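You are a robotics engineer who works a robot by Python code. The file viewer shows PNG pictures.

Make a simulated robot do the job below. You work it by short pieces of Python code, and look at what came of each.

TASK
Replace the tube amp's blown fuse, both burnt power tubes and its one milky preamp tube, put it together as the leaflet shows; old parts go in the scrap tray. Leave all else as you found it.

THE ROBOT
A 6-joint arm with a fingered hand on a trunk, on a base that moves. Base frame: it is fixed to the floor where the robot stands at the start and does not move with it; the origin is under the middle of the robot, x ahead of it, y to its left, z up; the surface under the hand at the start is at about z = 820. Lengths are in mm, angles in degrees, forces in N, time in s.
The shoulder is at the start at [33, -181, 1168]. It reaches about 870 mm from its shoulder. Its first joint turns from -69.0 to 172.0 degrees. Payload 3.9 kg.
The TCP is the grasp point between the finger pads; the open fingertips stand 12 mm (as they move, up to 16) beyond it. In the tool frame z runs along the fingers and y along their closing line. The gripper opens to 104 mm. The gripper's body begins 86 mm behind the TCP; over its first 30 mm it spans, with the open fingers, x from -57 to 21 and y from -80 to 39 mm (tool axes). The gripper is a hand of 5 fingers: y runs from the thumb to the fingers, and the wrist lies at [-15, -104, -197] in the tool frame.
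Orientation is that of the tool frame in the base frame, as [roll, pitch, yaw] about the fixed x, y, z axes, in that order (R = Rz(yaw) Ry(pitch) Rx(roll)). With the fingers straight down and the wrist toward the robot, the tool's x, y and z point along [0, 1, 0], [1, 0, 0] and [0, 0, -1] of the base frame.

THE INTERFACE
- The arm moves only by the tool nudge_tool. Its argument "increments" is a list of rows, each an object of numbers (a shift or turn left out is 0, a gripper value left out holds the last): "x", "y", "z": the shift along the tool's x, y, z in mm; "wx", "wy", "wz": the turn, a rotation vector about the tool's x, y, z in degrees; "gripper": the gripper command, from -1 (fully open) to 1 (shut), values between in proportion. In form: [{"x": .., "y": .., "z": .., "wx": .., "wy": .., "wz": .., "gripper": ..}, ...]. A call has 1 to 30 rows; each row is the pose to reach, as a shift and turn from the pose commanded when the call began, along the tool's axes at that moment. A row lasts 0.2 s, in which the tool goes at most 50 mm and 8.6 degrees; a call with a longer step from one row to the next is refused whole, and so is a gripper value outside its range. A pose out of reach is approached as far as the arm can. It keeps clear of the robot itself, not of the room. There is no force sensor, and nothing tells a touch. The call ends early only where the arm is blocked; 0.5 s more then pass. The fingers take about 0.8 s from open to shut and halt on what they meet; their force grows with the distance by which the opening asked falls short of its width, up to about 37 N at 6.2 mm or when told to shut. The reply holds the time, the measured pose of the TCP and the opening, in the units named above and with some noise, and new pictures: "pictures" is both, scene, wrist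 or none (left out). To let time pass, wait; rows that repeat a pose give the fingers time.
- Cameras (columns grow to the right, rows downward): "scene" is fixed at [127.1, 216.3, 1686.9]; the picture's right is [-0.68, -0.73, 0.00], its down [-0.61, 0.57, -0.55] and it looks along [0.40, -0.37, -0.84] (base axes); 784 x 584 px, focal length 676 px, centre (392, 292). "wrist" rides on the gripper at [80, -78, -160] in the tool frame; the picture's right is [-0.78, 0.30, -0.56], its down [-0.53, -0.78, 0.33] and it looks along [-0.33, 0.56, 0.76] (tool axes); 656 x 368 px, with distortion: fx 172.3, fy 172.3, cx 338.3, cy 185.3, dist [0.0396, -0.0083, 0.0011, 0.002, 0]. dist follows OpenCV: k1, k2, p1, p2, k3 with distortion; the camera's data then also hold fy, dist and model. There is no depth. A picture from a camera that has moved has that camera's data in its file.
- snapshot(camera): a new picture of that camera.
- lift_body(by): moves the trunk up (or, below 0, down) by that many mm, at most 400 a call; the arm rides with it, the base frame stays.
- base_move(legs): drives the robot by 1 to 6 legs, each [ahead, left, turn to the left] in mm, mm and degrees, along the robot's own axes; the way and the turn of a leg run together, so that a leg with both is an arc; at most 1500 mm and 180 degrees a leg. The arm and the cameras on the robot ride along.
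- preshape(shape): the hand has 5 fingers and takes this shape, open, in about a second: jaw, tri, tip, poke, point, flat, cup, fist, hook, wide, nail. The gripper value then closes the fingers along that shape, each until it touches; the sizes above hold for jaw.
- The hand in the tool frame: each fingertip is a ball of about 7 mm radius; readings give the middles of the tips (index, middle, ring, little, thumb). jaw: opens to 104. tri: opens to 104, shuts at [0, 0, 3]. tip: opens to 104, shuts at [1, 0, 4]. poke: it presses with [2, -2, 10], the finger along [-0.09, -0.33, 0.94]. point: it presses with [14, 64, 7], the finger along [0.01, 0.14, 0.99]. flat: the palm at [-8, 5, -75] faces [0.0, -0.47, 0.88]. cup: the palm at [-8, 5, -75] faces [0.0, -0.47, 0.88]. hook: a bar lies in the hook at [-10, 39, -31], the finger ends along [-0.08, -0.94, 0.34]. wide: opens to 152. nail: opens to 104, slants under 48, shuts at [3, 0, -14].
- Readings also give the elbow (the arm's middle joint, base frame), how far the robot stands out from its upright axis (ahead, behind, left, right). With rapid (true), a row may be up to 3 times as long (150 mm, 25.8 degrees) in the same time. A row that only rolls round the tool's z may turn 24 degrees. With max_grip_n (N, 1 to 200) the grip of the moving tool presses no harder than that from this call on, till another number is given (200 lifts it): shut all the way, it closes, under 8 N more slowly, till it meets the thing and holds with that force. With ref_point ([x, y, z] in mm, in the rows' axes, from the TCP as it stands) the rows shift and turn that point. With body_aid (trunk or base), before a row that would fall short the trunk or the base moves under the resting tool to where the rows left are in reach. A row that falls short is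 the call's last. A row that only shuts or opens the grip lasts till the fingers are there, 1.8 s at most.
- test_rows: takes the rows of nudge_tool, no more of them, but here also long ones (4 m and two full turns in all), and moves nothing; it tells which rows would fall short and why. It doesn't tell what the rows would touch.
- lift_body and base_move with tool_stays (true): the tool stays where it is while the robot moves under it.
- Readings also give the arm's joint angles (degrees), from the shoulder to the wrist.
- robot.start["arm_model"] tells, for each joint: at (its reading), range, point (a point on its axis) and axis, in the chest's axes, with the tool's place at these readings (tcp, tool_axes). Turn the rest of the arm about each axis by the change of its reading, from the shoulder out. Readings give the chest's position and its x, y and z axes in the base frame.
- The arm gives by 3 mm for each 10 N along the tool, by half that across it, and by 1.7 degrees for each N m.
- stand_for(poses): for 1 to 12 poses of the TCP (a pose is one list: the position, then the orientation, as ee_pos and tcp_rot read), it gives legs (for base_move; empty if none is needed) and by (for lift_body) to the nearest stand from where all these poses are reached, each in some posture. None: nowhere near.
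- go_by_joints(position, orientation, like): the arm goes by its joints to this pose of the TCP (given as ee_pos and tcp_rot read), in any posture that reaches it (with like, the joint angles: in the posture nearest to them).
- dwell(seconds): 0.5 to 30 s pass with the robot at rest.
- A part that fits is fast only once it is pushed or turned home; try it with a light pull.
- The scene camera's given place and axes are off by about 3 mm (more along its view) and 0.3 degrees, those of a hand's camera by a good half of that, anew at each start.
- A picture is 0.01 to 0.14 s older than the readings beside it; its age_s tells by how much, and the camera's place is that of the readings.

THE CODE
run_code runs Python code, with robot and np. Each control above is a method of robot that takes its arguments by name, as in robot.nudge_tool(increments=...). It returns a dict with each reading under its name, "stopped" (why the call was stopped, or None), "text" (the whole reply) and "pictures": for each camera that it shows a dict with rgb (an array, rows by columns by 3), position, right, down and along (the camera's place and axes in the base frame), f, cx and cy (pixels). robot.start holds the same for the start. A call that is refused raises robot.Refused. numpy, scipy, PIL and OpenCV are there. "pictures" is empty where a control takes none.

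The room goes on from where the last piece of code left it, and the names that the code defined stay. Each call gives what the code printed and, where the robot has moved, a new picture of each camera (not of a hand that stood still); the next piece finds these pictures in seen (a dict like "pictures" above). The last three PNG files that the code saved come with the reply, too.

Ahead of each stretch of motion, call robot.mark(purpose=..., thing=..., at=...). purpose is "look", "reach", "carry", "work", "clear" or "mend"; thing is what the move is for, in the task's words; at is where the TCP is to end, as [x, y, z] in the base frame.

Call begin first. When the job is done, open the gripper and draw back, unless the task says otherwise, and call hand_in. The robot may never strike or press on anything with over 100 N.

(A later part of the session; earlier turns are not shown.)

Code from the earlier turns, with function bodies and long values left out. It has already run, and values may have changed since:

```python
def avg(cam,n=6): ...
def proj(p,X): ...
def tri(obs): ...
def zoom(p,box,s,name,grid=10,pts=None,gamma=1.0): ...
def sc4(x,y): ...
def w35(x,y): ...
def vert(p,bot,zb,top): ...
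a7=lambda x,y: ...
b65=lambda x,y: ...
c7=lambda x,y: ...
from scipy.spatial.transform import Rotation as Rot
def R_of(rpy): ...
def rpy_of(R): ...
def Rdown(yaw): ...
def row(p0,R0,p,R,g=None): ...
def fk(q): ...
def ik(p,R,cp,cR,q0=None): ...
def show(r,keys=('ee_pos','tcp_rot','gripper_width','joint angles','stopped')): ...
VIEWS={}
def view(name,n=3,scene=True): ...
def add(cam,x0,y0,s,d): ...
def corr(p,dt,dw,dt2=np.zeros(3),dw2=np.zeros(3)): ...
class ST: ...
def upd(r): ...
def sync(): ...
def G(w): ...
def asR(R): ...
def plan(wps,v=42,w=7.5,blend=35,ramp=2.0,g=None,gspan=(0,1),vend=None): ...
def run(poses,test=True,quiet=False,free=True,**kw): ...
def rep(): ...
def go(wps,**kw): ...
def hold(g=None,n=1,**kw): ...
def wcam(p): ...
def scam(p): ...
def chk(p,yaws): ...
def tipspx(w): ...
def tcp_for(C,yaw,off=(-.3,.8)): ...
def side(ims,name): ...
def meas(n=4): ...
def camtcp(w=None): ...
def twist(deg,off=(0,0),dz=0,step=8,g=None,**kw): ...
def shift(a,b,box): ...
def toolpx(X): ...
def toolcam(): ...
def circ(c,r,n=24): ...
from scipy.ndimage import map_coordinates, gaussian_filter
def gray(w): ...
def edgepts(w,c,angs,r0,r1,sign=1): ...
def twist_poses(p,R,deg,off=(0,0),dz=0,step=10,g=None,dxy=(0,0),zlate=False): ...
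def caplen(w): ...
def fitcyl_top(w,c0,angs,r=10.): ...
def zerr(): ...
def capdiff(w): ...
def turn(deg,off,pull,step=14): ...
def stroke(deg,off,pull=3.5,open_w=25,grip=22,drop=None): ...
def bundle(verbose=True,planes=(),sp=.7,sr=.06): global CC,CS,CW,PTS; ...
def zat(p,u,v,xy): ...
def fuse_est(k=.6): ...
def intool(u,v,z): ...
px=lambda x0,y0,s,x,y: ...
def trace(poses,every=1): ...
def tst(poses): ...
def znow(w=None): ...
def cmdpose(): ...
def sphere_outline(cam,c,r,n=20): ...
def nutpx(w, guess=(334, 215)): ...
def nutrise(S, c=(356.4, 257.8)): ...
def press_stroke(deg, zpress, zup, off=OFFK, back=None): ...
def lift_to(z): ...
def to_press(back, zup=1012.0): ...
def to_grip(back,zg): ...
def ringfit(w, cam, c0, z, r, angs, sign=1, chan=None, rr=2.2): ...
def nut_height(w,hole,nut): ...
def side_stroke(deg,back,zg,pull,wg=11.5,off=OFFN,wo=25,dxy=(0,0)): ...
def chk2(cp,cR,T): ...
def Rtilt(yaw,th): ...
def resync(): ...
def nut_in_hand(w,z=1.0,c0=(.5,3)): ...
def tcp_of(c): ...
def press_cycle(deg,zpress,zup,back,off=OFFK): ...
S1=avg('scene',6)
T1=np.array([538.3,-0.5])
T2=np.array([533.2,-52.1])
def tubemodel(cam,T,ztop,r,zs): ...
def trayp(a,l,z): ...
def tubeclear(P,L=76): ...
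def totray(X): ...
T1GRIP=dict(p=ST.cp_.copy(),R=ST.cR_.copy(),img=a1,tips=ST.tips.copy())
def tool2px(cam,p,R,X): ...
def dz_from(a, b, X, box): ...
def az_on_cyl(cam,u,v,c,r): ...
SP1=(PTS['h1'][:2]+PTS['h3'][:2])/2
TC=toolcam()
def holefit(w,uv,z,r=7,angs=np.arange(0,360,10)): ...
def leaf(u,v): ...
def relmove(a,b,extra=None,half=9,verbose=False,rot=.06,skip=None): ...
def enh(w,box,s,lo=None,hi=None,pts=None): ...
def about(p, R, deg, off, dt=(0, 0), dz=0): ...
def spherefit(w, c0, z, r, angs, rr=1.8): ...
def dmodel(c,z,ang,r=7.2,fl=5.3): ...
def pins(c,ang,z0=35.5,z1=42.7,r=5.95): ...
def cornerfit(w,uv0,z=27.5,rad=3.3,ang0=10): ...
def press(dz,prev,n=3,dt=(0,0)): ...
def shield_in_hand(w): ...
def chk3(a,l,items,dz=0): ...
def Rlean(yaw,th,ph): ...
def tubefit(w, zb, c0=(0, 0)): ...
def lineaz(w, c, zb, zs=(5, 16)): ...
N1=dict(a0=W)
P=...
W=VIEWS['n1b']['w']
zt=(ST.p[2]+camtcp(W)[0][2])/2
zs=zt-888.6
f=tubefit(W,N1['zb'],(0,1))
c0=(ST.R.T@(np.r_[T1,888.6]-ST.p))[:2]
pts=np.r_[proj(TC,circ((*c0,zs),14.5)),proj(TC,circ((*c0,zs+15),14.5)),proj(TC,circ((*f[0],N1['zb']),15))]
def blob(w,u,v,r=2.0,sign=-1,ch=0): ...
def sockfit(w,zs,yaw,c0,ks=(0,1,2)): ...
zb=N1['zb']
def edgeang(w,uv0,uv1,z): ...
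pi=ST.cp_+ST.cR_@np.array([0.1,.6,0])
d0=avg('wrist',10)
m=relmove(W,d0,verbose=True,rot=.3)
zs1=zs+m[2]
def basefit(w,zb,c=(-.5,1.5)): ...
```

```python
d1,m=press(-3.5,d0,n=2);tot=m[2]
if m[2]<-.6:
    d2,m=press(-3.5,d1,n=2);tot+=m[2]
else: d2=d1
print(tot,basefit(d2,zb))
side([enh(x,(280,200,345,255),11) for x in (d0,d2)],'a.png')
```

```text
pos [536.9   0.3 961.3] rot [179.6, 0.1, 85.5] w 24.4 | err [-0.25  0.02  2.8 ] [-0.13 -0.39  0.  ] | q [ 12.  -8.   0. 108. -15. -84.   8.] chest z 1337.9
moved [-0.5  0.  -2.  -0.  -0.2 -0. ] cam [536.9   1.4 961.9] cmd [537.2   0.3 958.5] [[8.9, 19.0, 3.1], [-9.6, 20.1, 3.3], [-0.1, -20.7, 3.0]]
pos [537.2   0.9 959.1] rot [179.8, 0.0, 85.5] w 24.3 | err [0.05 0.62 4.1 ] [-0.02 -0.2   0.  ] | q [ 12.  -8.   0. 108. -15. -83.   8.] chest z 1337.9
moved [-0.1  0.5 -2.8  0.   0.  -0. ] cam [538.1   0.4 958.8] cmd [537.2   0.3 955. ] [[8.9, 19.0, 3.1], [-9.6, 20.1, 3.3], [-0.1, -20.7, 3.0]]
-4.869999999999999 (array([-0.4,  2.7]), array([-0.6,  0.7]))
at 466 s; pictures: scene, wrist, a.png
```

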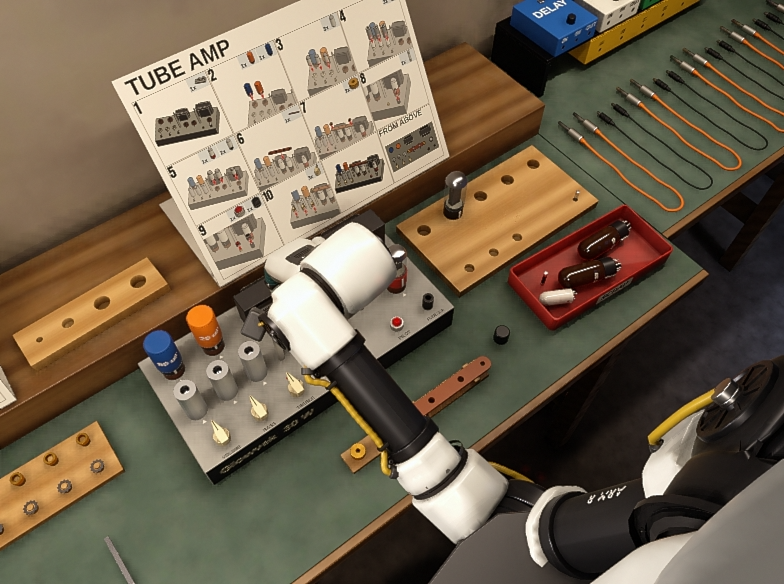

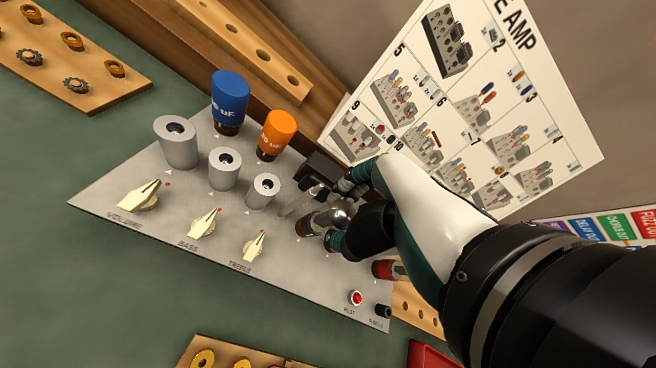

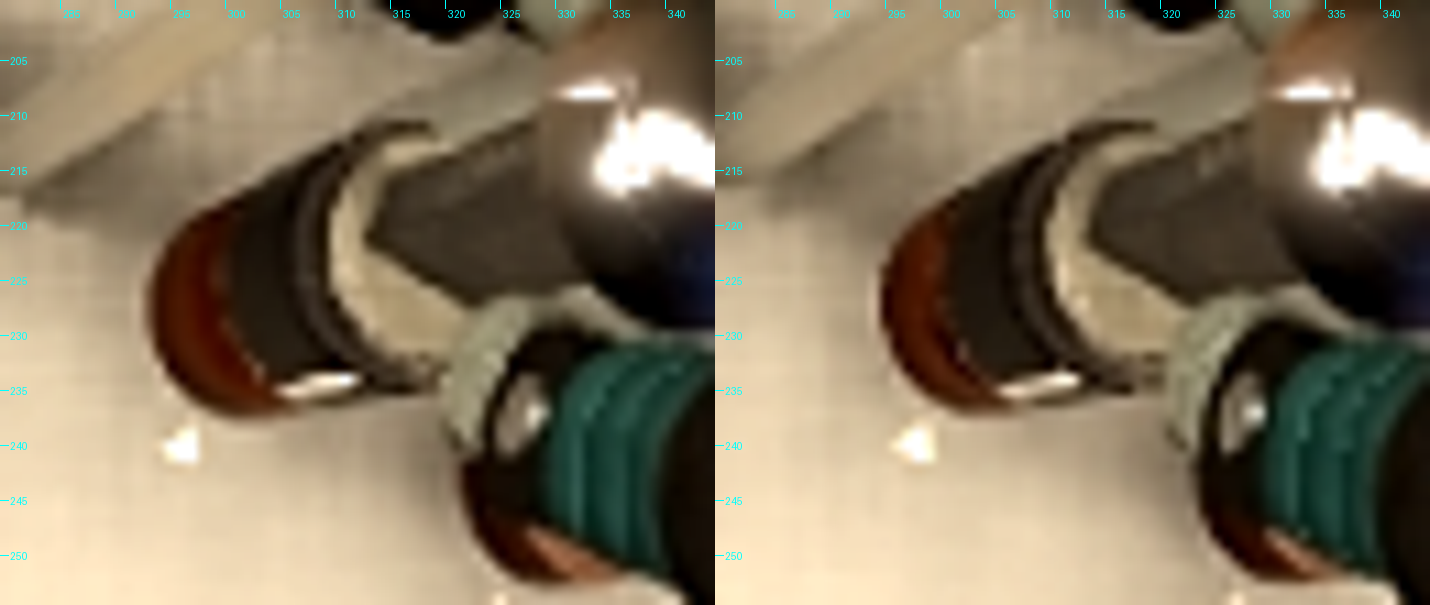

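```python
d3,m=press(-8,d2,n=4);tot+=m[2]
d4,m=press(-2.2,d3,n=2);tot+=m[2]
print(tot,basefit(d4,zb))
side([enh(x,(280,200,345,255),11) for x in (d3,d4)],'a.png')
```

```text
pos [539.3   0.  956. ] rot [179.3, -0.1, 85.5] w 24.6 | err [ 2.15 -0.28  9.  ] [ 0.04 -0.71 -0.  ] | q [ 12.  -8.   0. 108. -14. -82.   8.] chest z 1338.0
moved [ 0.6 -1.1 -2.5  0.  -0.4 -0. ] cam [538.    0.5 956.2] cmd [537.2   0.3 947. ] [[8.9, 19.0, 3.1], [-9.6, 20.1, 3.3], [-0.1, -20.7, 3.0]]
pos [537.5  -2.  957.4] rot [179.2, 0.0, 85.6] w 24.7 | err [ 0.35 -2.28 12.6 ] [-0.06 -0.8   0.1 ] | q [ 12.  -8.   0. 108. -14. -82.   8.] chest z 1338.0
moved [ 0.1 -0.7 -0.3  0.  -0.   0. ] cam [538.9  -0.7 956. ] cmd [537.2   0.3 944.8] [[8.9, 19.0, 3.1], [-9.6, 20.1, 3.3], [-0.1, -20.7, 3.0]]
-7.709999999999999 (array([1. , 1.7]), array([-0.4,  0.4]))
at 468 s; pictures: scene, wrist, a.png
```

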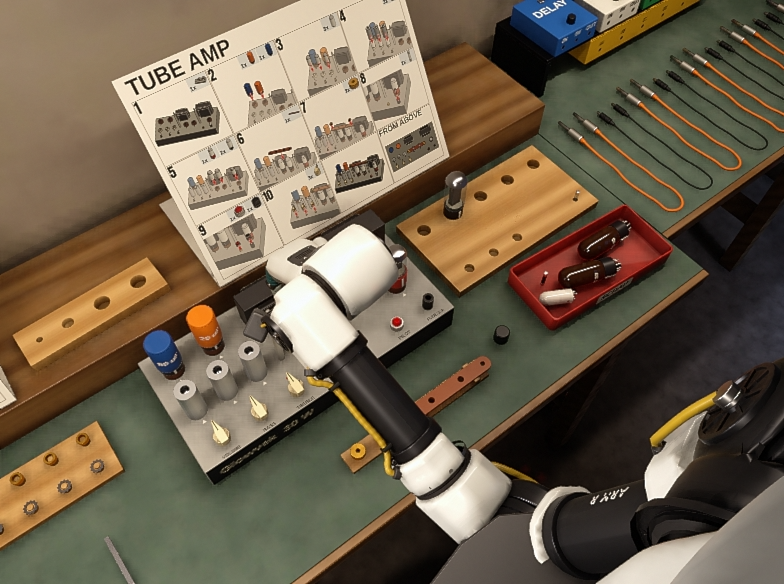

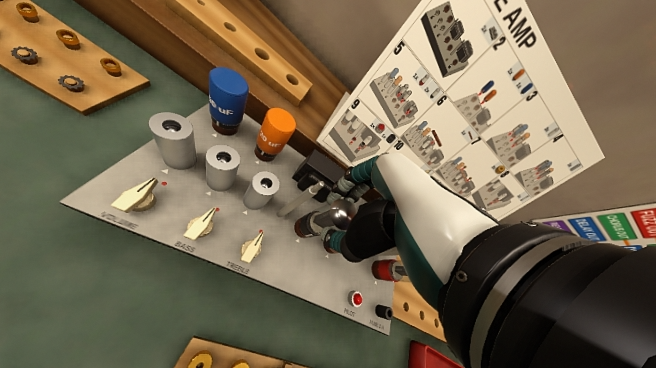

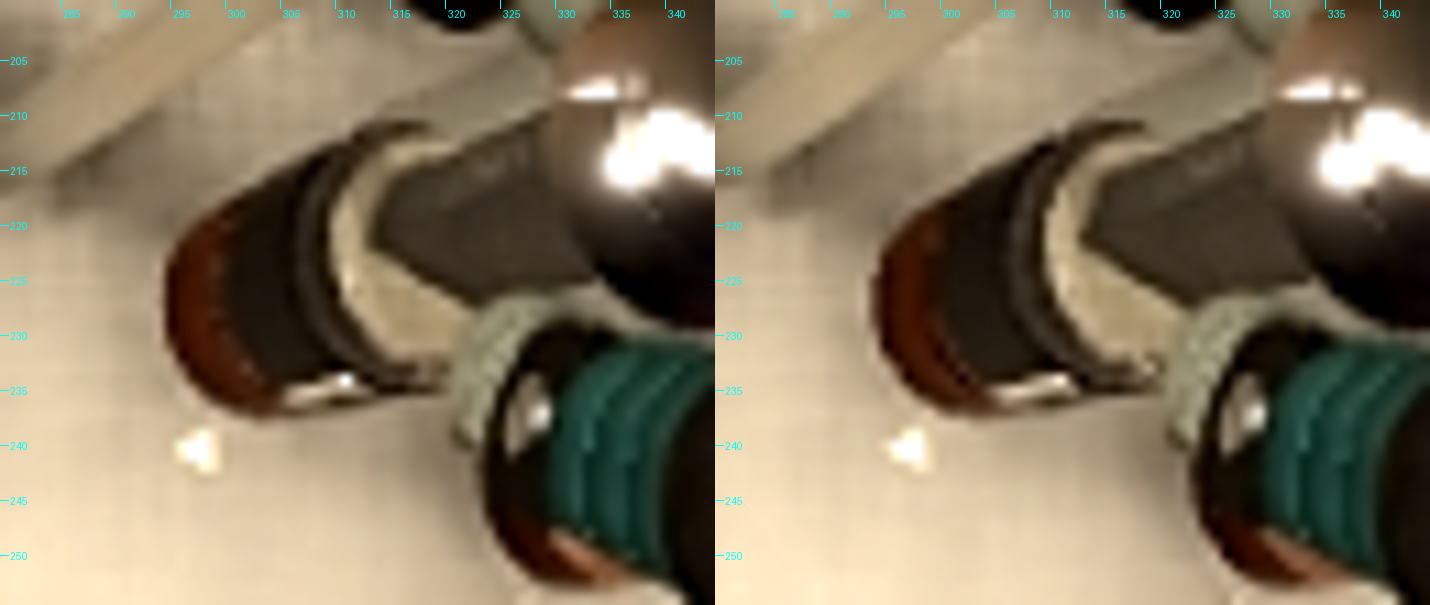

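```python
def band(w,zb):
    s=ringfit(w,TC,(0,1.5),zb+17,14.5,np.arange(-100,40,5),rr=3)[0]
    return s.round(2),basefit(w,zb),spherefit(w,(-1,1),zb-73,15.6,np.arange(150,300,8),rr=2.5)
for nm,w in [('n1b',W),('d0',d0),('d2',d2),('d3',d3),('d4',d4),('T1old',T1GRIP['img'])]: print(nm,band(w,zb))
p1=ST.cp_.copy();R=ST.cR_.copy()
R2=R@Rot.from_euler('x',.7,degrees=True).as_matrix();print(rpy_of(R2))
run([(p1+[-.3,1.5,0.5],R2,None),(p1+[-.6,3.0,0.5],R2,None)])
d5=avg('wrist',10);m=relmove(d4,d5,rot=.3);tot+=m[2];print(m,tot,camtcp(d5)[0],band(d5,zb))
side([enh(x,(280,200,355,255),8) for x in (d4,d5,T1GRIP['img'])],'a.png')
```

```text
n1b (array([ 2.8, -1.7]), (array([-1.2,  1.6]), array([-0.5,  0.4])), (array([ 1. , -0.2]), -0.14))
d0 (array([ 2.2, -1.3]), (array([-0.7,  1.8]), array([-0.4,  0.3])), (array([ 1.8, -1.6]), -0.09))
d2 (array([0.6, 0.4]), (array([-0.4,  2.7]), array([-0.6,  0.7])), (array([-4.6,  3.5]), 0.19))
d3 (array([ 0.8, -0.1]), (array([0.2, 1.5]), array([-0.6,  0.4])), (array([-0. , -0.4]), 0.16))
d4 (array([ 1.5, -0.2]), (array([1. , 1.7]), array([-0.4,  0.4])), (array([-0.4,  0.2]), -0.04))
T1old (array([-0.2,  1.2]), (array([0.6, 1.2]), array([0.1, 2.5])), (array([-0.4, -0.9]), 0.12))
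[-179.3    0.    85.5]
pos [537.6   3.  953.7] rot [179.9, 0.0, 85.4] w 25.4 | err [ 1.05 -0.28  8.4 ] [-0.06 -0.8  -0.1 ] | q [ 12.  -8.   0. 107. -15. -83.   8.] chest z 1338.3
[ 0.   3.  -2.2  0.   0.8 -0.1] -9.899999999999999 [537.7   2.  954.1] (array([-2.1,  1.7]), (array([-1.4,  2.5]), array([-1.6,  0.9])), (array([ 1.8, -1. ]), -0.29))
at 469 s; pictures: scene, wrist, a.png
```

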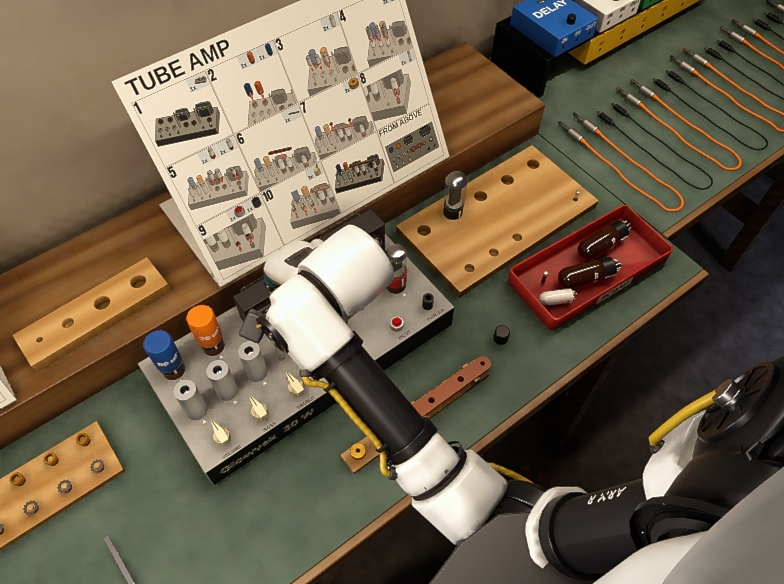

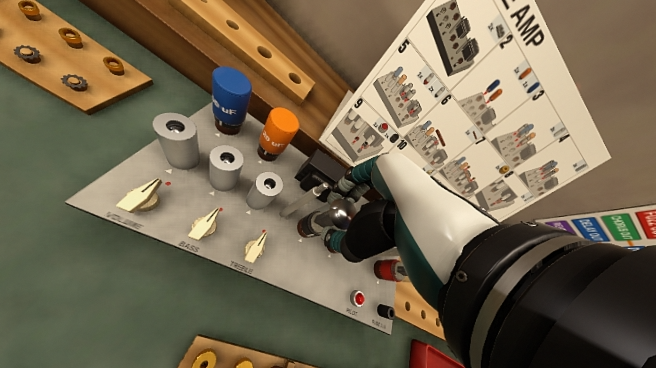

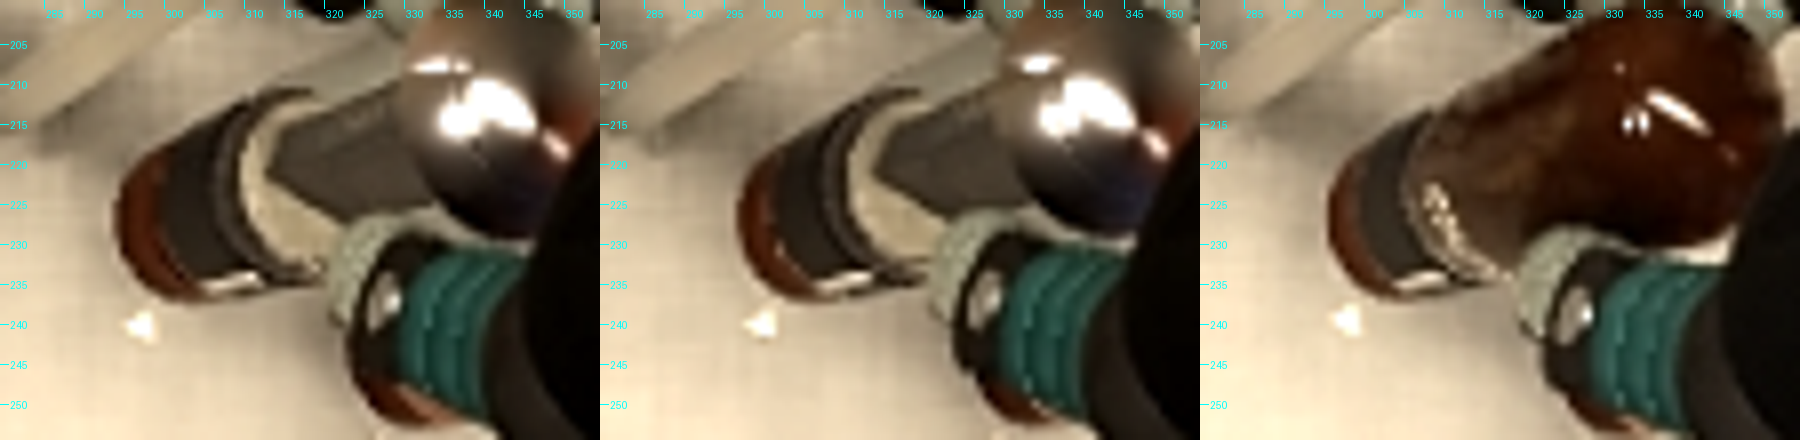

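```python
d6,m=press(-2.0,d5,n=2,dt=(-.8,0));tot+=m[2];print(tot,band(d6,zb))
side([enh(x,(285,205,330,245),12) for x in (d5,d6,T1GRIP['img'])],'a.png')
```

```text
pos [537.7   2.8 951.9] rot [179.9, 0.1, 85.4] w 25.2 | err [1.21 0.32 8.6 ] [-0.16 -0.79 -0.1 ] | q [ 12.  -8.   0. 107. -15. -82.   8.] chest z 1338.4
moved [ 0.1 -0.5 -2.1 -0.  -0.1  0. ] cam [537.2   2.5 951.6] cmd [536.5   2.5 943.3] [[9.3, 20.2, 3.3], [-9.6, 20.1, 3.3], [0.2, -18.6, 2.1]]
-12.049999999999999 (array([-2.2,  2.2]), (array([-1.3,  2.4]), array([-1.5,  1.1])), (array([ 0.9, -0.5]), -0.03))
at 470 s; pictures: scene, wrist, a.png
```

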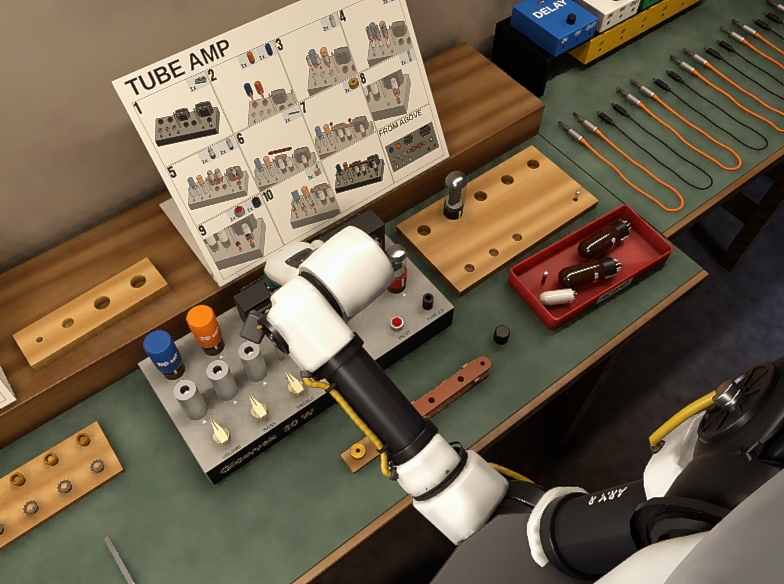

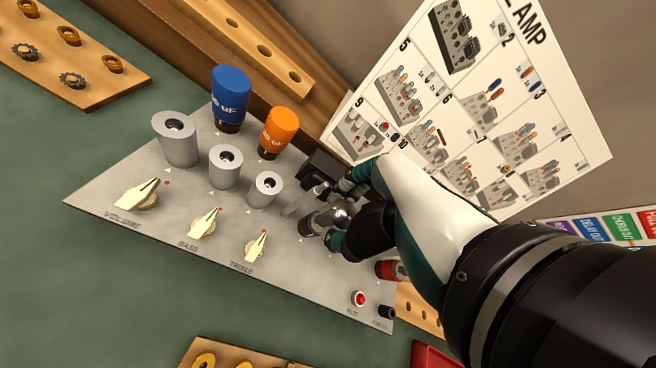

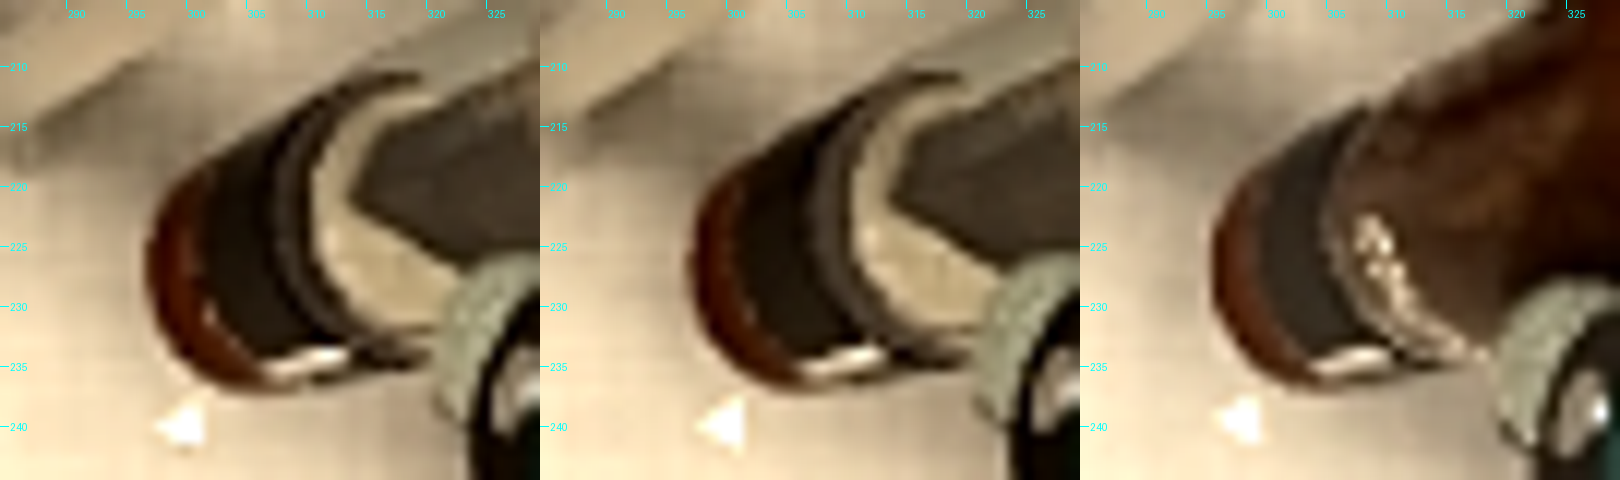

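```python
d7,m=press(-2.2,d6,n=2,dt=(-.3,0));tot+=m[2];print(tot,band(d7,zb))
side([enh(x,(285,205,330,245),12) for x in (d6,d7,T1GRIP['img'])],'a.png')
```

```text
pos [537.7   2.9 951.7] rot [179.8, 0.1, 85.4] w 25.2 | err [ 1.23  0.71 10.6 ] [-0.17 -0.89 -0.1 ] | q [ 12.  -8.   0. 107. -15. -82.   8.] chest z 1338.4
moved [-0.1  0.1 -0.1 -0.  -0.1 -0. ] cam [537.2   2.5 951.4] cmd [536.5   2.2 941.1] [[9.3, 20.2, 3.3], [-9.6, 20.1, 3.3], [0.0, -20.2, 2.0]]
-12.139999999999999 (array([-2.4,  2.3]), (array([-1.4,  2.4]), array([-1.6,  1.2])), (array([ 0.6, -0.3]), -0.05))
at 470 s; pictures: scene, wrist, a.png
```

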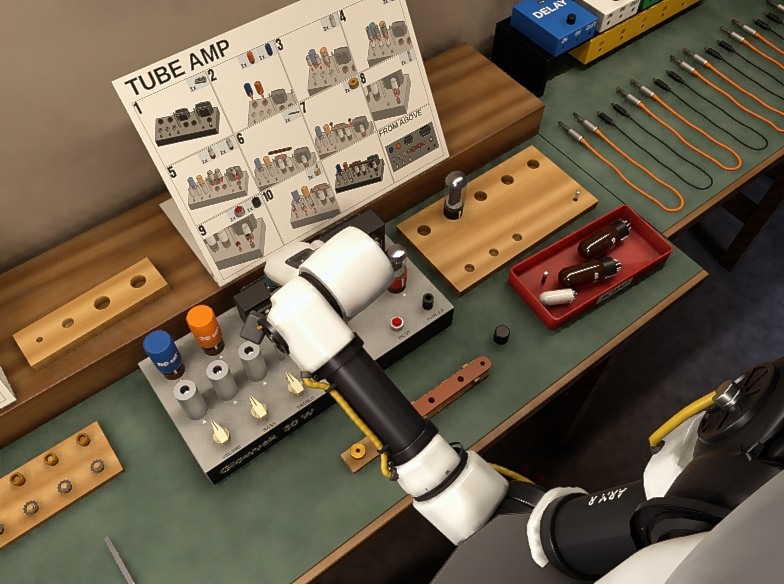

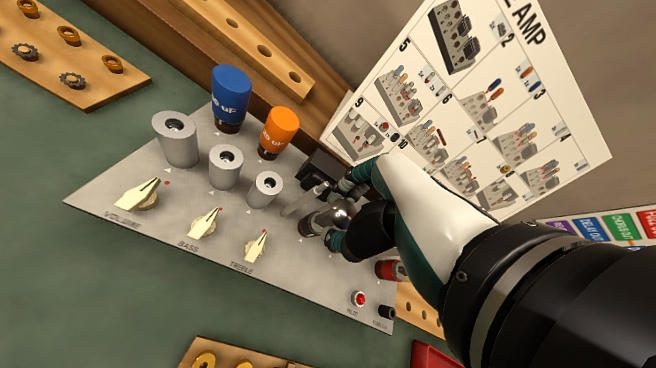

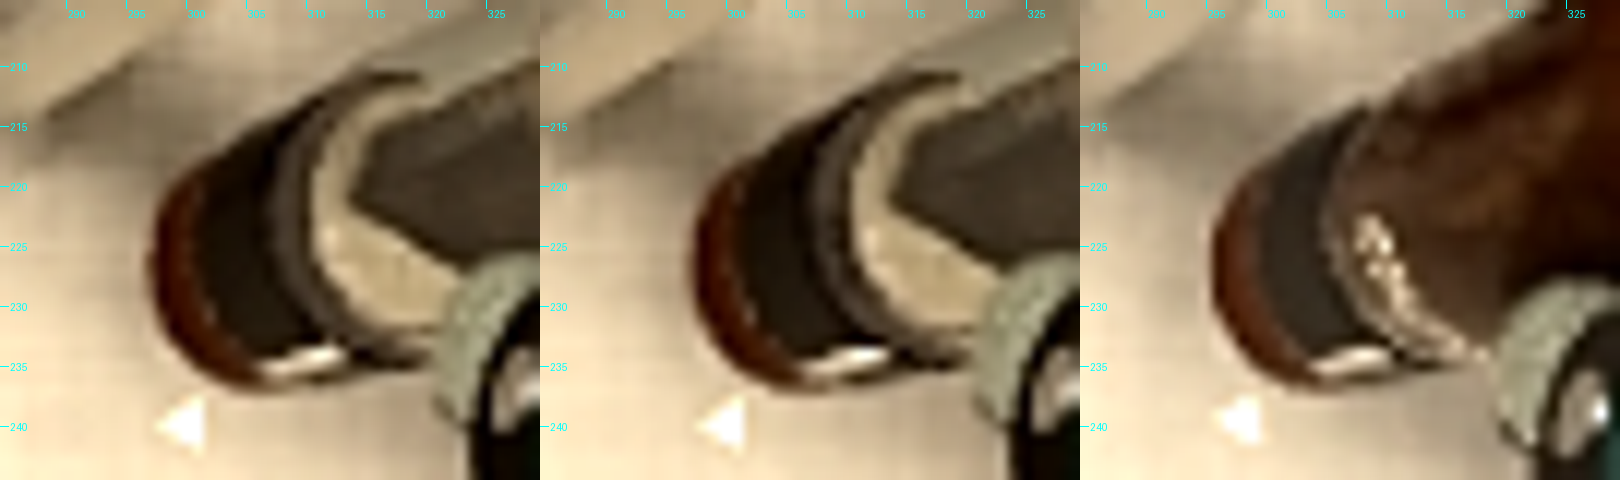

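```python
p1=ST.cp_.copy()
run([(p1+[0.2,-.4,6],ST.cR_,None),(p1+[.4,-.8,11],Rdown(85.5),None),(p1+[.5,-1,14.3],Rdown(85.5),None)])
d8=avg('wrist',10);m=relmove(d7,d8,rot=.3);print(m,band(d8,zb))
if m[2]<2.2:
    robot.mark(purpose='clear',thing='new power tube (left socket)',at=ST.cp_.round(1).tolist())
    hold(G(48))
    d9=avg('wrist',10);print('spring',relmove(d8,d9,rot=.3))
    side([enh(x,(285,195,360,250),9) for x in (d8,d9)],'a.png')
```

```text
pos [537.    2.3 954.3] rot [-180.0, 0.0, 85.4] w 23.6 | err [ 0.03  1.11 -1.1 ] [ 0.   0.  -0.1] | q [ 12.  -8.   0. 108. -15. -83.   8.] chest z 1337.4
[-0.5 -0.8  1.5  0.1  0.2  0. ] (array([-1.2,  2.4]), (array([-0.3,  2.4]), array([-0.3,  0.6])), (array([-3.7,  3.1]), -0.0))
pos [536.8   1.1 954.8] rot [-180.0, 0.0, 85.4] w 48.6 | err [-0.17 -0.09 -0.6 ] [ 0.   0.  -0.1] | q [ 12.  -8.   0. 108. -15. -83.   8.] chest z 1338.5
spring [-0.   0.2  1.6  0.  -0.1  0. ]
at 473 s; pictures: scene, wrist, a.png
```

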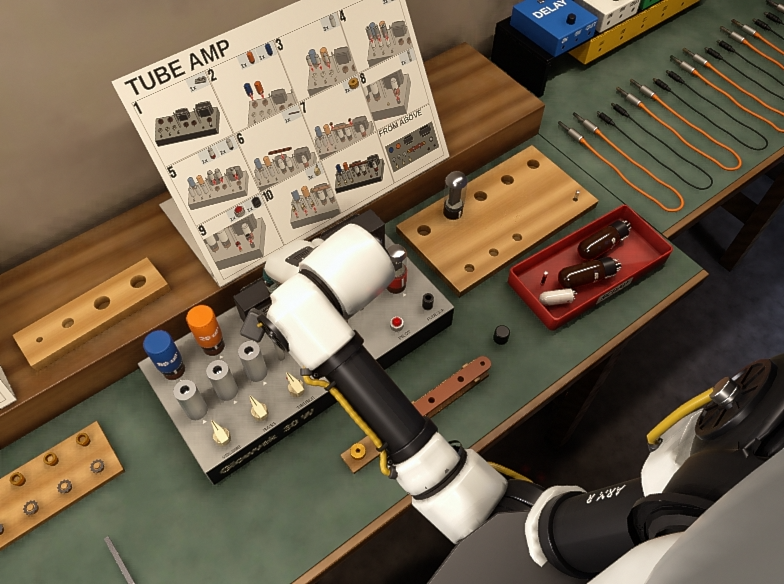

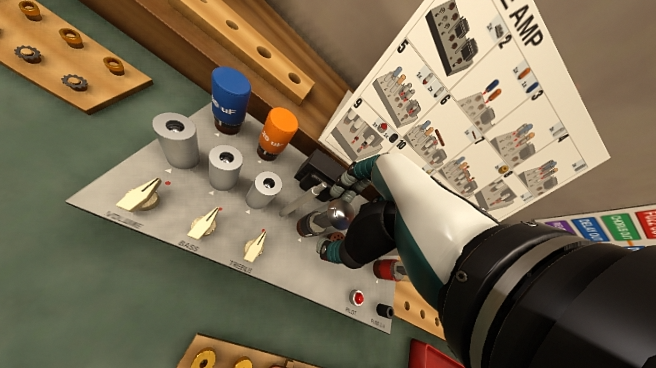

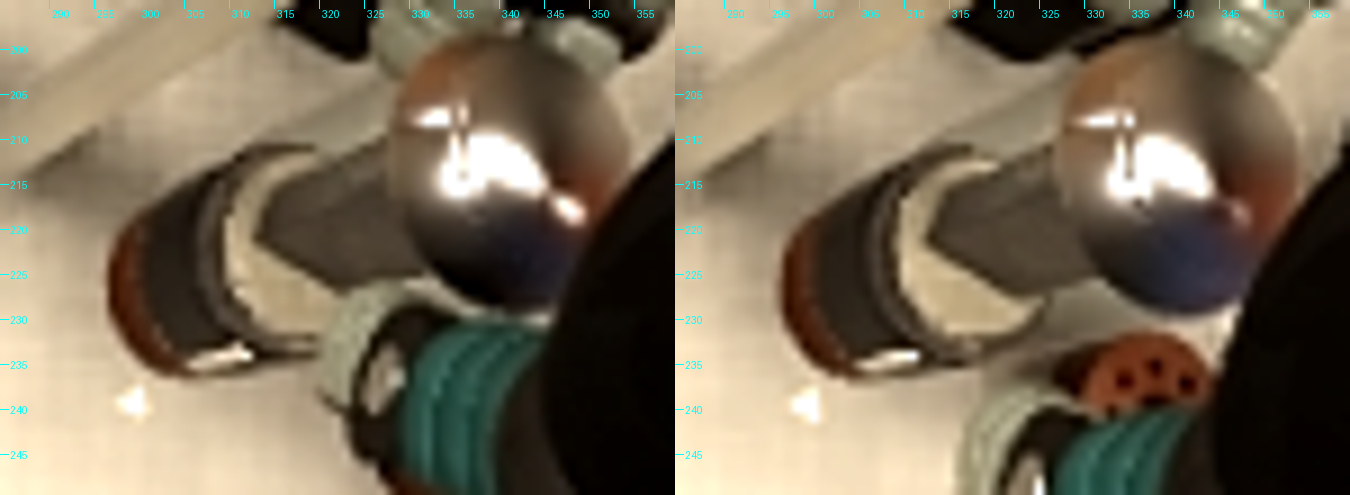

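```python
TY2=115
pg=tcp_for((SP1[0]-1,SP1[1],903),TY2,(-.3,.6))
p0=ST.cp_.copy()
P=plan([((p0[0],p0[1],1006),86,16),((482,-50,1010),86,40),((490,-190,996),84,40),((545,-285,962),92,40),((pg[0],pg[1],956),TY2-2,14),((pg[0],pg[1],935),TY2,6),(pg,TY2)],v=40,w=7)
print(tst(P));trace(P)
```

```text
['every row is in reach']
[537.   1. 965.] [ 13.  -7. 108. -14. -84.   8.] e0 elbow[ 156.   30. 1027.]
[537.   1. 994.] [ 16.  -8. 111. -14. -89.   6.] e0 elbow[ 169.   33. 1032.]
[ 514.  -20. 1008.] [ 13.  -4. 118. -10. -94.   7.] e0 elbow[ 160.   10. 1025.]
[ 491.  -49. 1009.] [  9.   3. 123.  -4. -96.  10.] e0 elbow[ 140.  -34. 1018.]
[ 484.  -85. 1006.] [  5.  15. 126.   6. -94.  18.] e0 elbow[ 125. -102. 1023.]
[ 486. -122. 1003.] [  1.  27. 125.  15. -89.  25.] e0 elbow[ 112. -172. 1046.]
[ 488. -159.  999.] [ -4.  40. 123.  23. -81.  33.] e0 elbow[  99. -234. 1085.]
[ 496. -195.  992.] [ -7.  50. 119.  30. -71.  36.] e0 elbow[  94. -277. 1125.]
[ 512. -227.  983.] [ -7.  54. 112.  36. -64.  31.] e0 elbow[  99. -291. 1143.]
[ 530. -258.  972.] [ -3.  54. 104.  42. -60.  22.] e0 elbow[ 112. -289. 1145.]
[ 548. -288.  963.] [  3.  53.  94.  50. -59.   6.] e0 elbow[ 132. -284. 1144.]
[ 561. -308.  959.] [  9.  52.  85.  58. -60.  -9.] e0 elbow[ 154. -278. 1146.]
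[ 572. -324.  957.] [ 17.  51.  76.  63. -63. -24.] e0 elbow[ 179. -270. 1149.]
[ 580. -335.  942.] [ 24.  48.  65.  66. -67. -39.] e0 elbow[ 207. -255. 1151.]
[ 580. -335.  913.] [ 26.  45.  59.  65. -65. -45.] e0 elbow[ 215. -244. 1144.]
[ 580. -335.  903.] [ 27.  45.  57.  65. -64. -46.] e0 elbow[ 219. -240. 1143.]
at 473 s; pictures: scene, wrist
```

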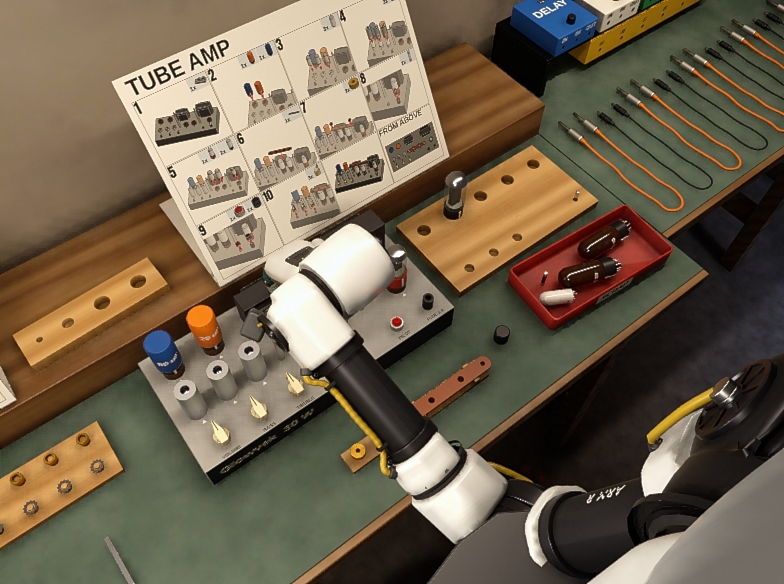

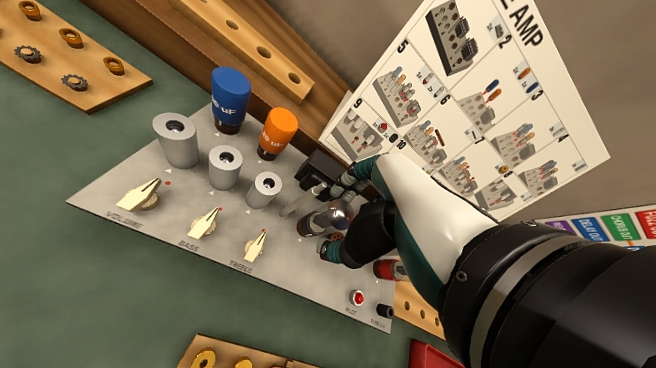

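```python
robot.mark(purpose='reach',thing='new power tube (near spare)',at=pg.round(1).tolist())
P=plan([((p0[0],p0[1],1008),86,16),((478,-50,1015),86,40),((486,-190,1000),84,40),((545,-285,962),92,40),((pg[0],pg[1],956),TY2-2,14),((pg[0],pg[1],935),TY2,6),(pg,TY2)],v=40,w=7)
run(P)
view('n2a',n=10);W=VIEWS['n2a']['w'];S=VIEWS['n2a']['s']
zb=(ST.p[2]+camtcp(W)[0][2])/2-838
f0=tubefit(W,zb,(0,0));print(zb,f0,lineaz(W,f0[0],zb),basefit(W,zb,f0[0]))
enh(W,(285,185,365,250),12,pts=proj(TC,circ((*f0[0],zb),15))).save('a.png')
pts=np.concatenate([tubemodel(CC['S'],T1,977.5,16,[(888.6,15),(909.6,15)])])
side([zoom(S,(275,285,330,360),10,None,gamma=.8),zoom(S1,(275,285,330,360),10,None,gamma=.8),zoom(S,(165,335,275,425),8,None,gamma=.9)],'b.png')
```

```text
pos [ 581.7 -334.   903.3] rot [180.0, -0.1, 115.3] w 48.6 | err [1.33 1.04 0.3 ] [0.09 0.04 0.3 ] | q [ 24.  45.   0.  61.  65. -64. -44.] chest z 1337.6
65.64892471177006 (array([-1.1,  0.6]), np.float64(0.09), (array([-0.3, -1.6]), -0.17)) -61.5 (array([-1.1,  0.6]), array([-0.8, -0.1]))
at 477 s; pictures: scene, wrist, a.png, b.png
```

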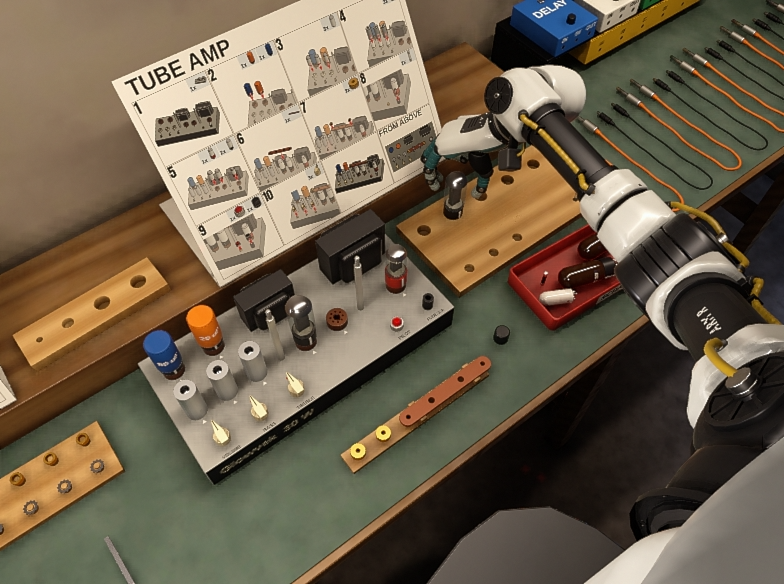

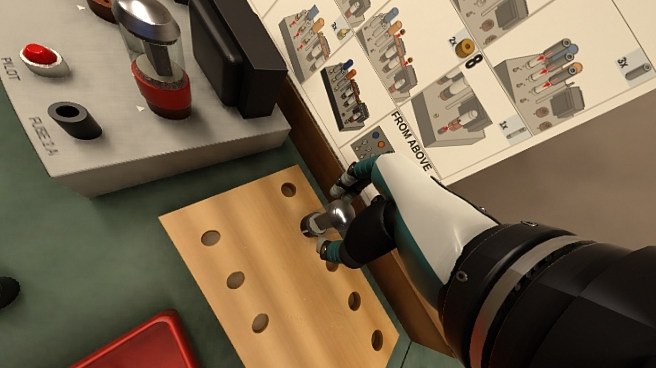

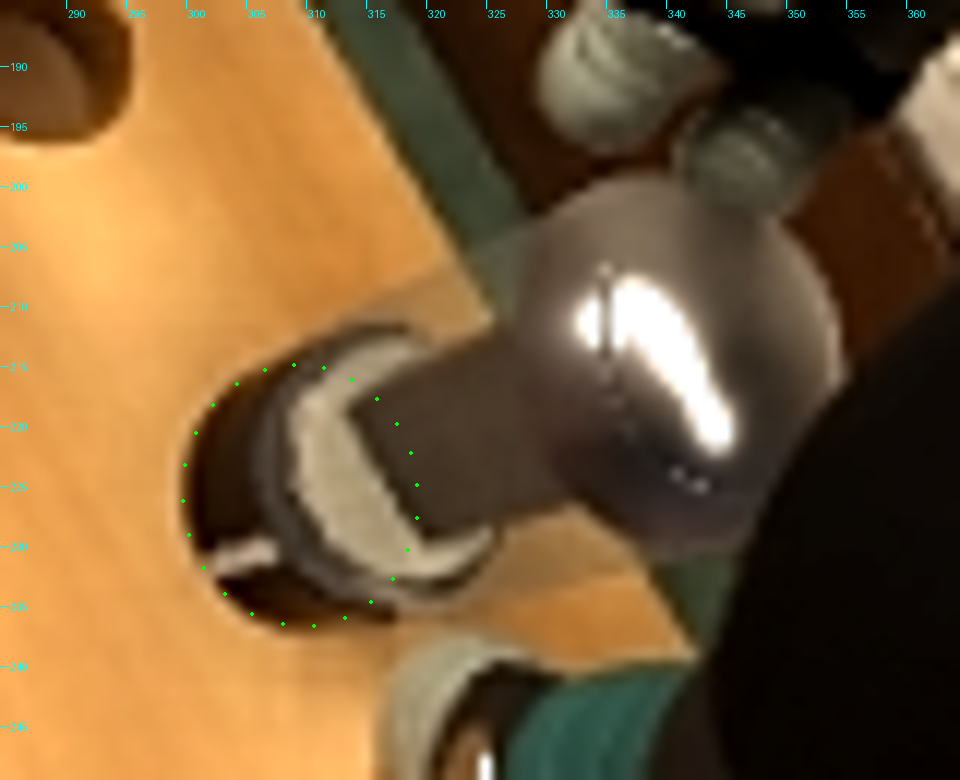

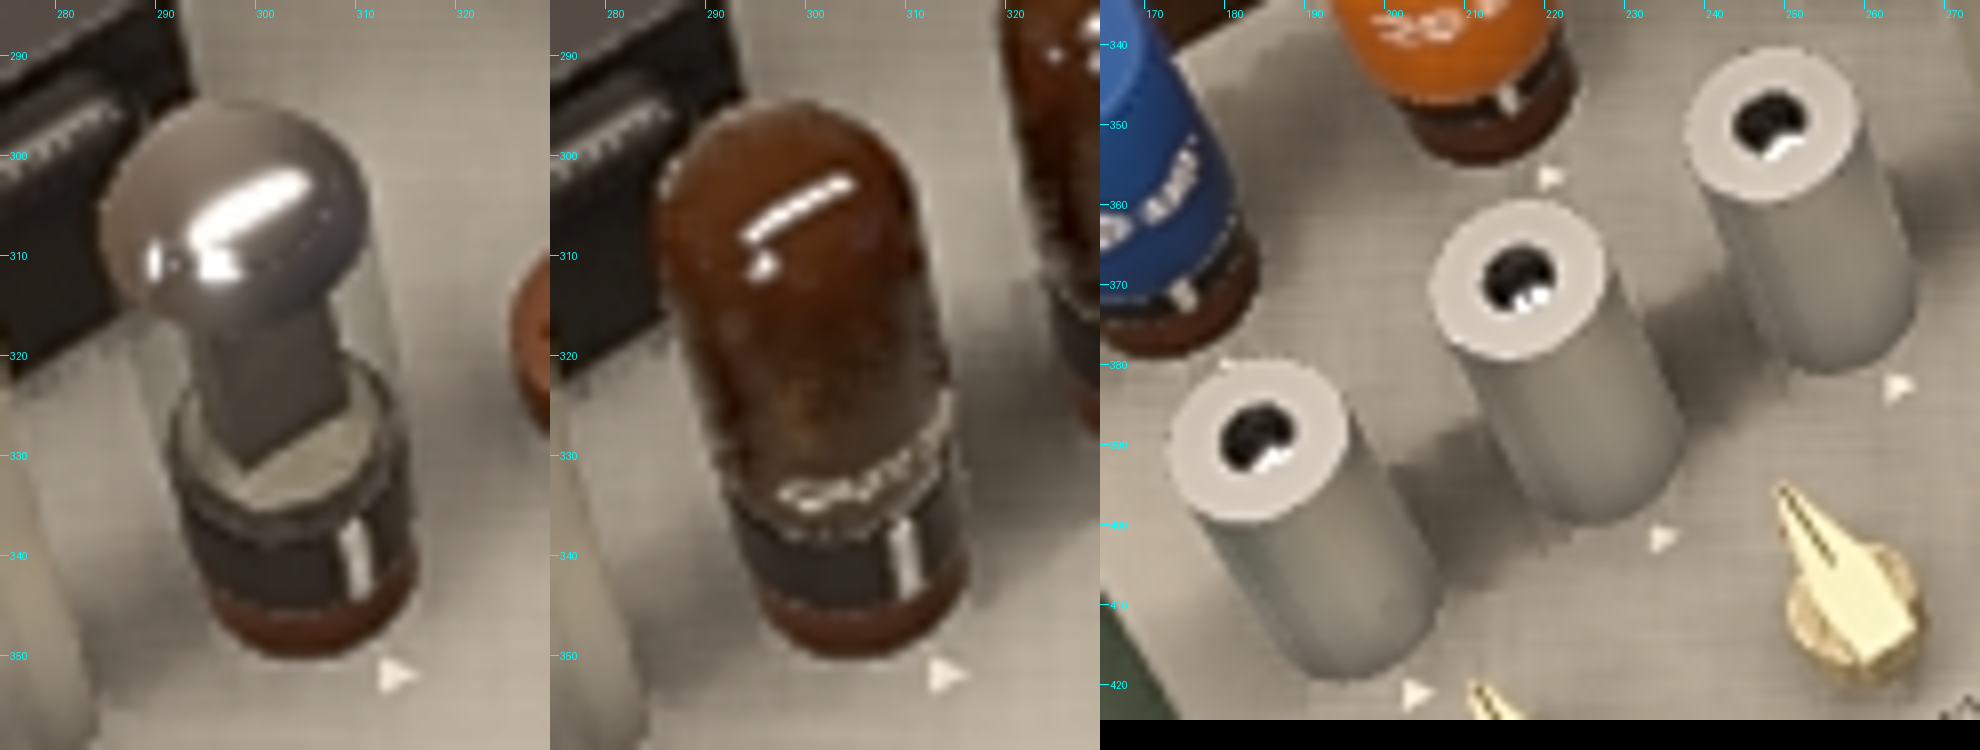

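```python
N2=dict(a0=W)
hold(1.0,max_grip_n=24)
a2=avg('wrist',8);m2=relmove(W,a2,rot=.3);zb+=m2[2];f2=basefit(a2,zb);print(m2,zb,f2,lineaz(a2,f2[0],zb),ST.tips[[0,1,4]].tolist())
N2.update(a2=a2,zb=zb)
robot.mark(purpose='carry',thing='new power tube (right socket)',at=[533,-52,953])
p0=ST.cp_.copy()
ph=tcp_for((T2[0],T2[1],976),TY2,(-.8,1.2))
P=plan([((p0[0],p0[1],934),TY2,10),((525,-280,962),Rtilt(88,7),40),((468,-170,997),Rtilt(86,6),40),((470,-62,1000),104,30),((ph[0],ph[1],996),TY2,12),(ph,TY2)],v=34,w=6)
print(tst(P));trace(P);tubeclear(P,79)
```

```text
pos [ 581.3 -334.   903.3] rot [-180.0, -0.1, 115.1] w 24.9 | err [0.93 1.04 0.3 ] [0.09 0.04 0.1 ] | q [ 24.  45.   0.  61.  65. -64. -43.] chest z 1337.6
[-0.5 -0.1  0.1  0.  -0.  -0.3] 65.74892471177006 (array([-2.1,  0.7]), array([-1.6, -0.1])) -60.5 [[7.3, 18.7, 4.8], [-10.6, 18.7, 4.0], [0.0, -22.0, 2.3]]
['every row is in reach']
[ 580. -335.  912.] [ 25.  46.  60.  65. -65. -44.] e0 elbow[ 213. -247. 1141.]
[ 578. -332.  934.] [ 22.  48.  67.  65. -65. -37.] e0 elbow[ 199. -259. 1144.]
[ 567. -321.  941.] [ 13.  50.  79.  61. -61. -23.] e0 elbow[ 169. -271. 1140.]
[ 555. -310.  947.] [  7.  52.  87.  54. -59.  -9.] e0 elbow[ 146. -280. 1139.]
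[ 544. -299.  952.] [  2.  53.  95.  46. -58.   4.] e0 elbow[ 128. -285. 1138.]
[ 530. -282.  960.] [ -3.  53. 102.  37. -60.  16.] e0 elbow[ 113. -286. 1136.]
[ 513. -257.  969.] [ -6.  52. 109.  30. -65.  26.] e0 elbow[ 100. -284. 1130.]
[ 499. -230.  978.] [ -8.  50. 115.  27. -69.  30.] e0 elbow[  93. -280. 1124.]
[ 485. -203.  986.] [ -8.  47. 121.  23. -75.  32.] e0 elbow[  87. -268. 1110.]
[ 474. -174.  994.] [ -7.  41. 125.  20. -80.  30.] e0 elbow[  86. -246. 1088.]
[ 469. -143.  997.] [ -5.  35. 128.  19. -85.  24.] e0 elbow[  90. -214. 1065.]
[ 469. -112.  999.] [ -2.  28. 129.  19. -87.  17.] e0 elbow[  98. -182. 1046.]
[471. -81. 999.] [  1.  22. 129.  19. -90.  10.] e0 elbow[ 108. -149. 1032.]
[486. -61. 999.] [  5.  19. 126.  21. -91.   4.] e0 elbow[ 127. -127. 1028.]
[515. -55. 997.] [ 10.  18. 119.  25. -91.  -3.] e0 elbow[ 156. -119. 1033.]
[532. -52. 985.] [ 12.  17. 114.  26. -88.  -8.] e0 elbow[ 166. -112. 1035.]
[532. -52. 976.] [ 11.  17. 113.  26. -87.  -8.] e0 elbow[ 163. -111. 1034.]
[ 580. -335.  833.] [ 578. -333.  855.] [ 567. -324.  862.] [ 556. -315.  868.] [ 544. -305.  874.] [ 530. -290.  881.] [ 513. -266.  891.] [ 499. -239.  899.] [ 485. -212.  908.] [ 474. -182.  915.] [ 469. -150.  919.] [ 469. -116.  920.] [471. -83. 920.] [486. -62. 920.] [515. -55. 918.] [532. -52. 906.] [532. -52. 897.]
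at 479 s; pictures: scene, wrist
```

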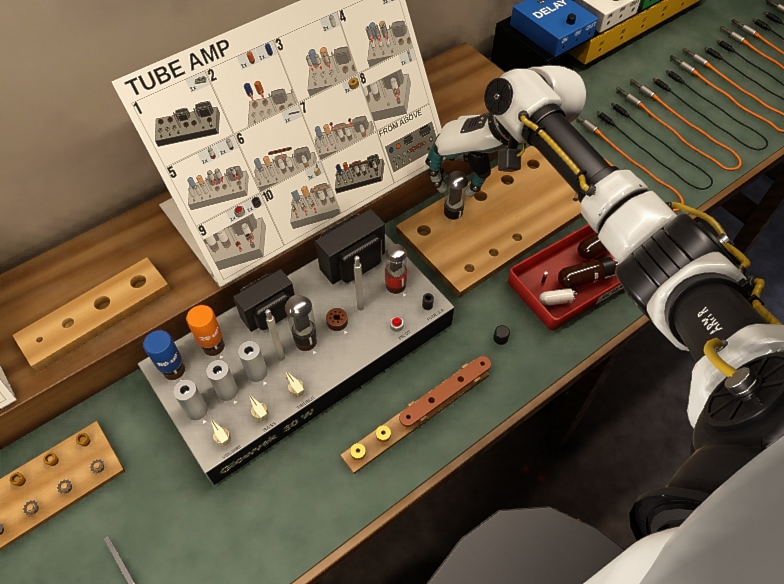

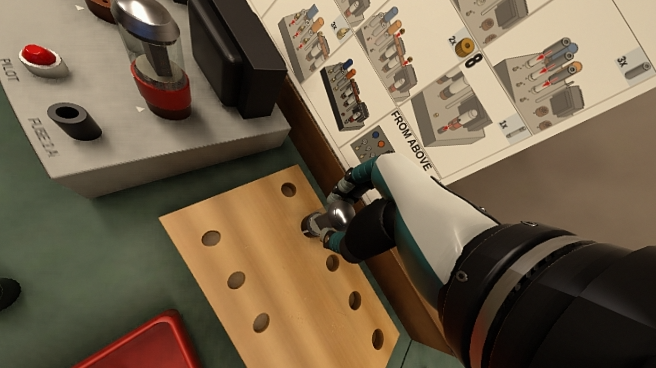

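```python
ph=tcp_for((T2[0],T2[1],976),TY2,(-1.5,1.2))
P=plan([((p0[0],p0[1],942),TY2,10),((525,-280,964),Rtilt(88,7),40),((468,-170,997),Rtilt(86,6),40),((470,-62,1000),104,30),((ph[0],ph[1],996),TY2,12),(ph,TY2)],v=34,w=6,ramp=3)
run(P)
view('n2b',n=12);W=VIEWS['n2b']['w']
zt=(ST.p[2]+camtcp(W)[0][2])/2;zs=zt-888.6;print(zt)
f=basefit(W,zb,(-1.5,1));print(f,lineaz(W,f[0],zb),ST.tips[[0,1,4]].tolist(),shift(N2['a2'],W,(306,214,321,230)))
c0=(ST.R.T@(np.r_[T2,888.6]-ST.p))[:2];print(c0)
so=ringfit(W,TC,c0,zs+15,14.5,np.arange(-100,40,5),rr=2.5);print('sock',so,sockfit(W,zs,TY2,so[0],ks=(-1,0,1)))
pts=np.r_[proj(TC,circ((*so[0],zs),14.5)),proj(TC,circ((*f[0],zb),15))]
side([enh(W,(280,200,345,255),11),enh(W,(280,200,345,255),11,pts=pts)],'a.png')
```

```text
pos [532.5 -50.2 974.7] rot [-179.9, -0.1, 115.2] w 23.6 | err [ 1.02  1.05 -1.3 ] [0.05 0.13 0.2 ] | q [ 12.  16.   0. 114.  25. -88.  -8.] chest z 1337.9
975.4209527633549
(array([-2.6,  0.9]), array([-1.1, -0. ])) -59.5 [[9.2, 17.5, 4.5], [-8.6, 18.8, 4.1], [0.0, -22.0, 2.3]] [-0.14000000059604645, -0.05000000074505806]
[-2.2 -0. ]
sock (array([-2.1,  1.7]), np.float64(0.06379916035111055), np.float64(-0.005335290589852271)) [[-1.1  1. ]
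 [-2.1  1.7]
 [-1.4  1.4]]
at 483 s; pictures: scene, wrist, a.png
```

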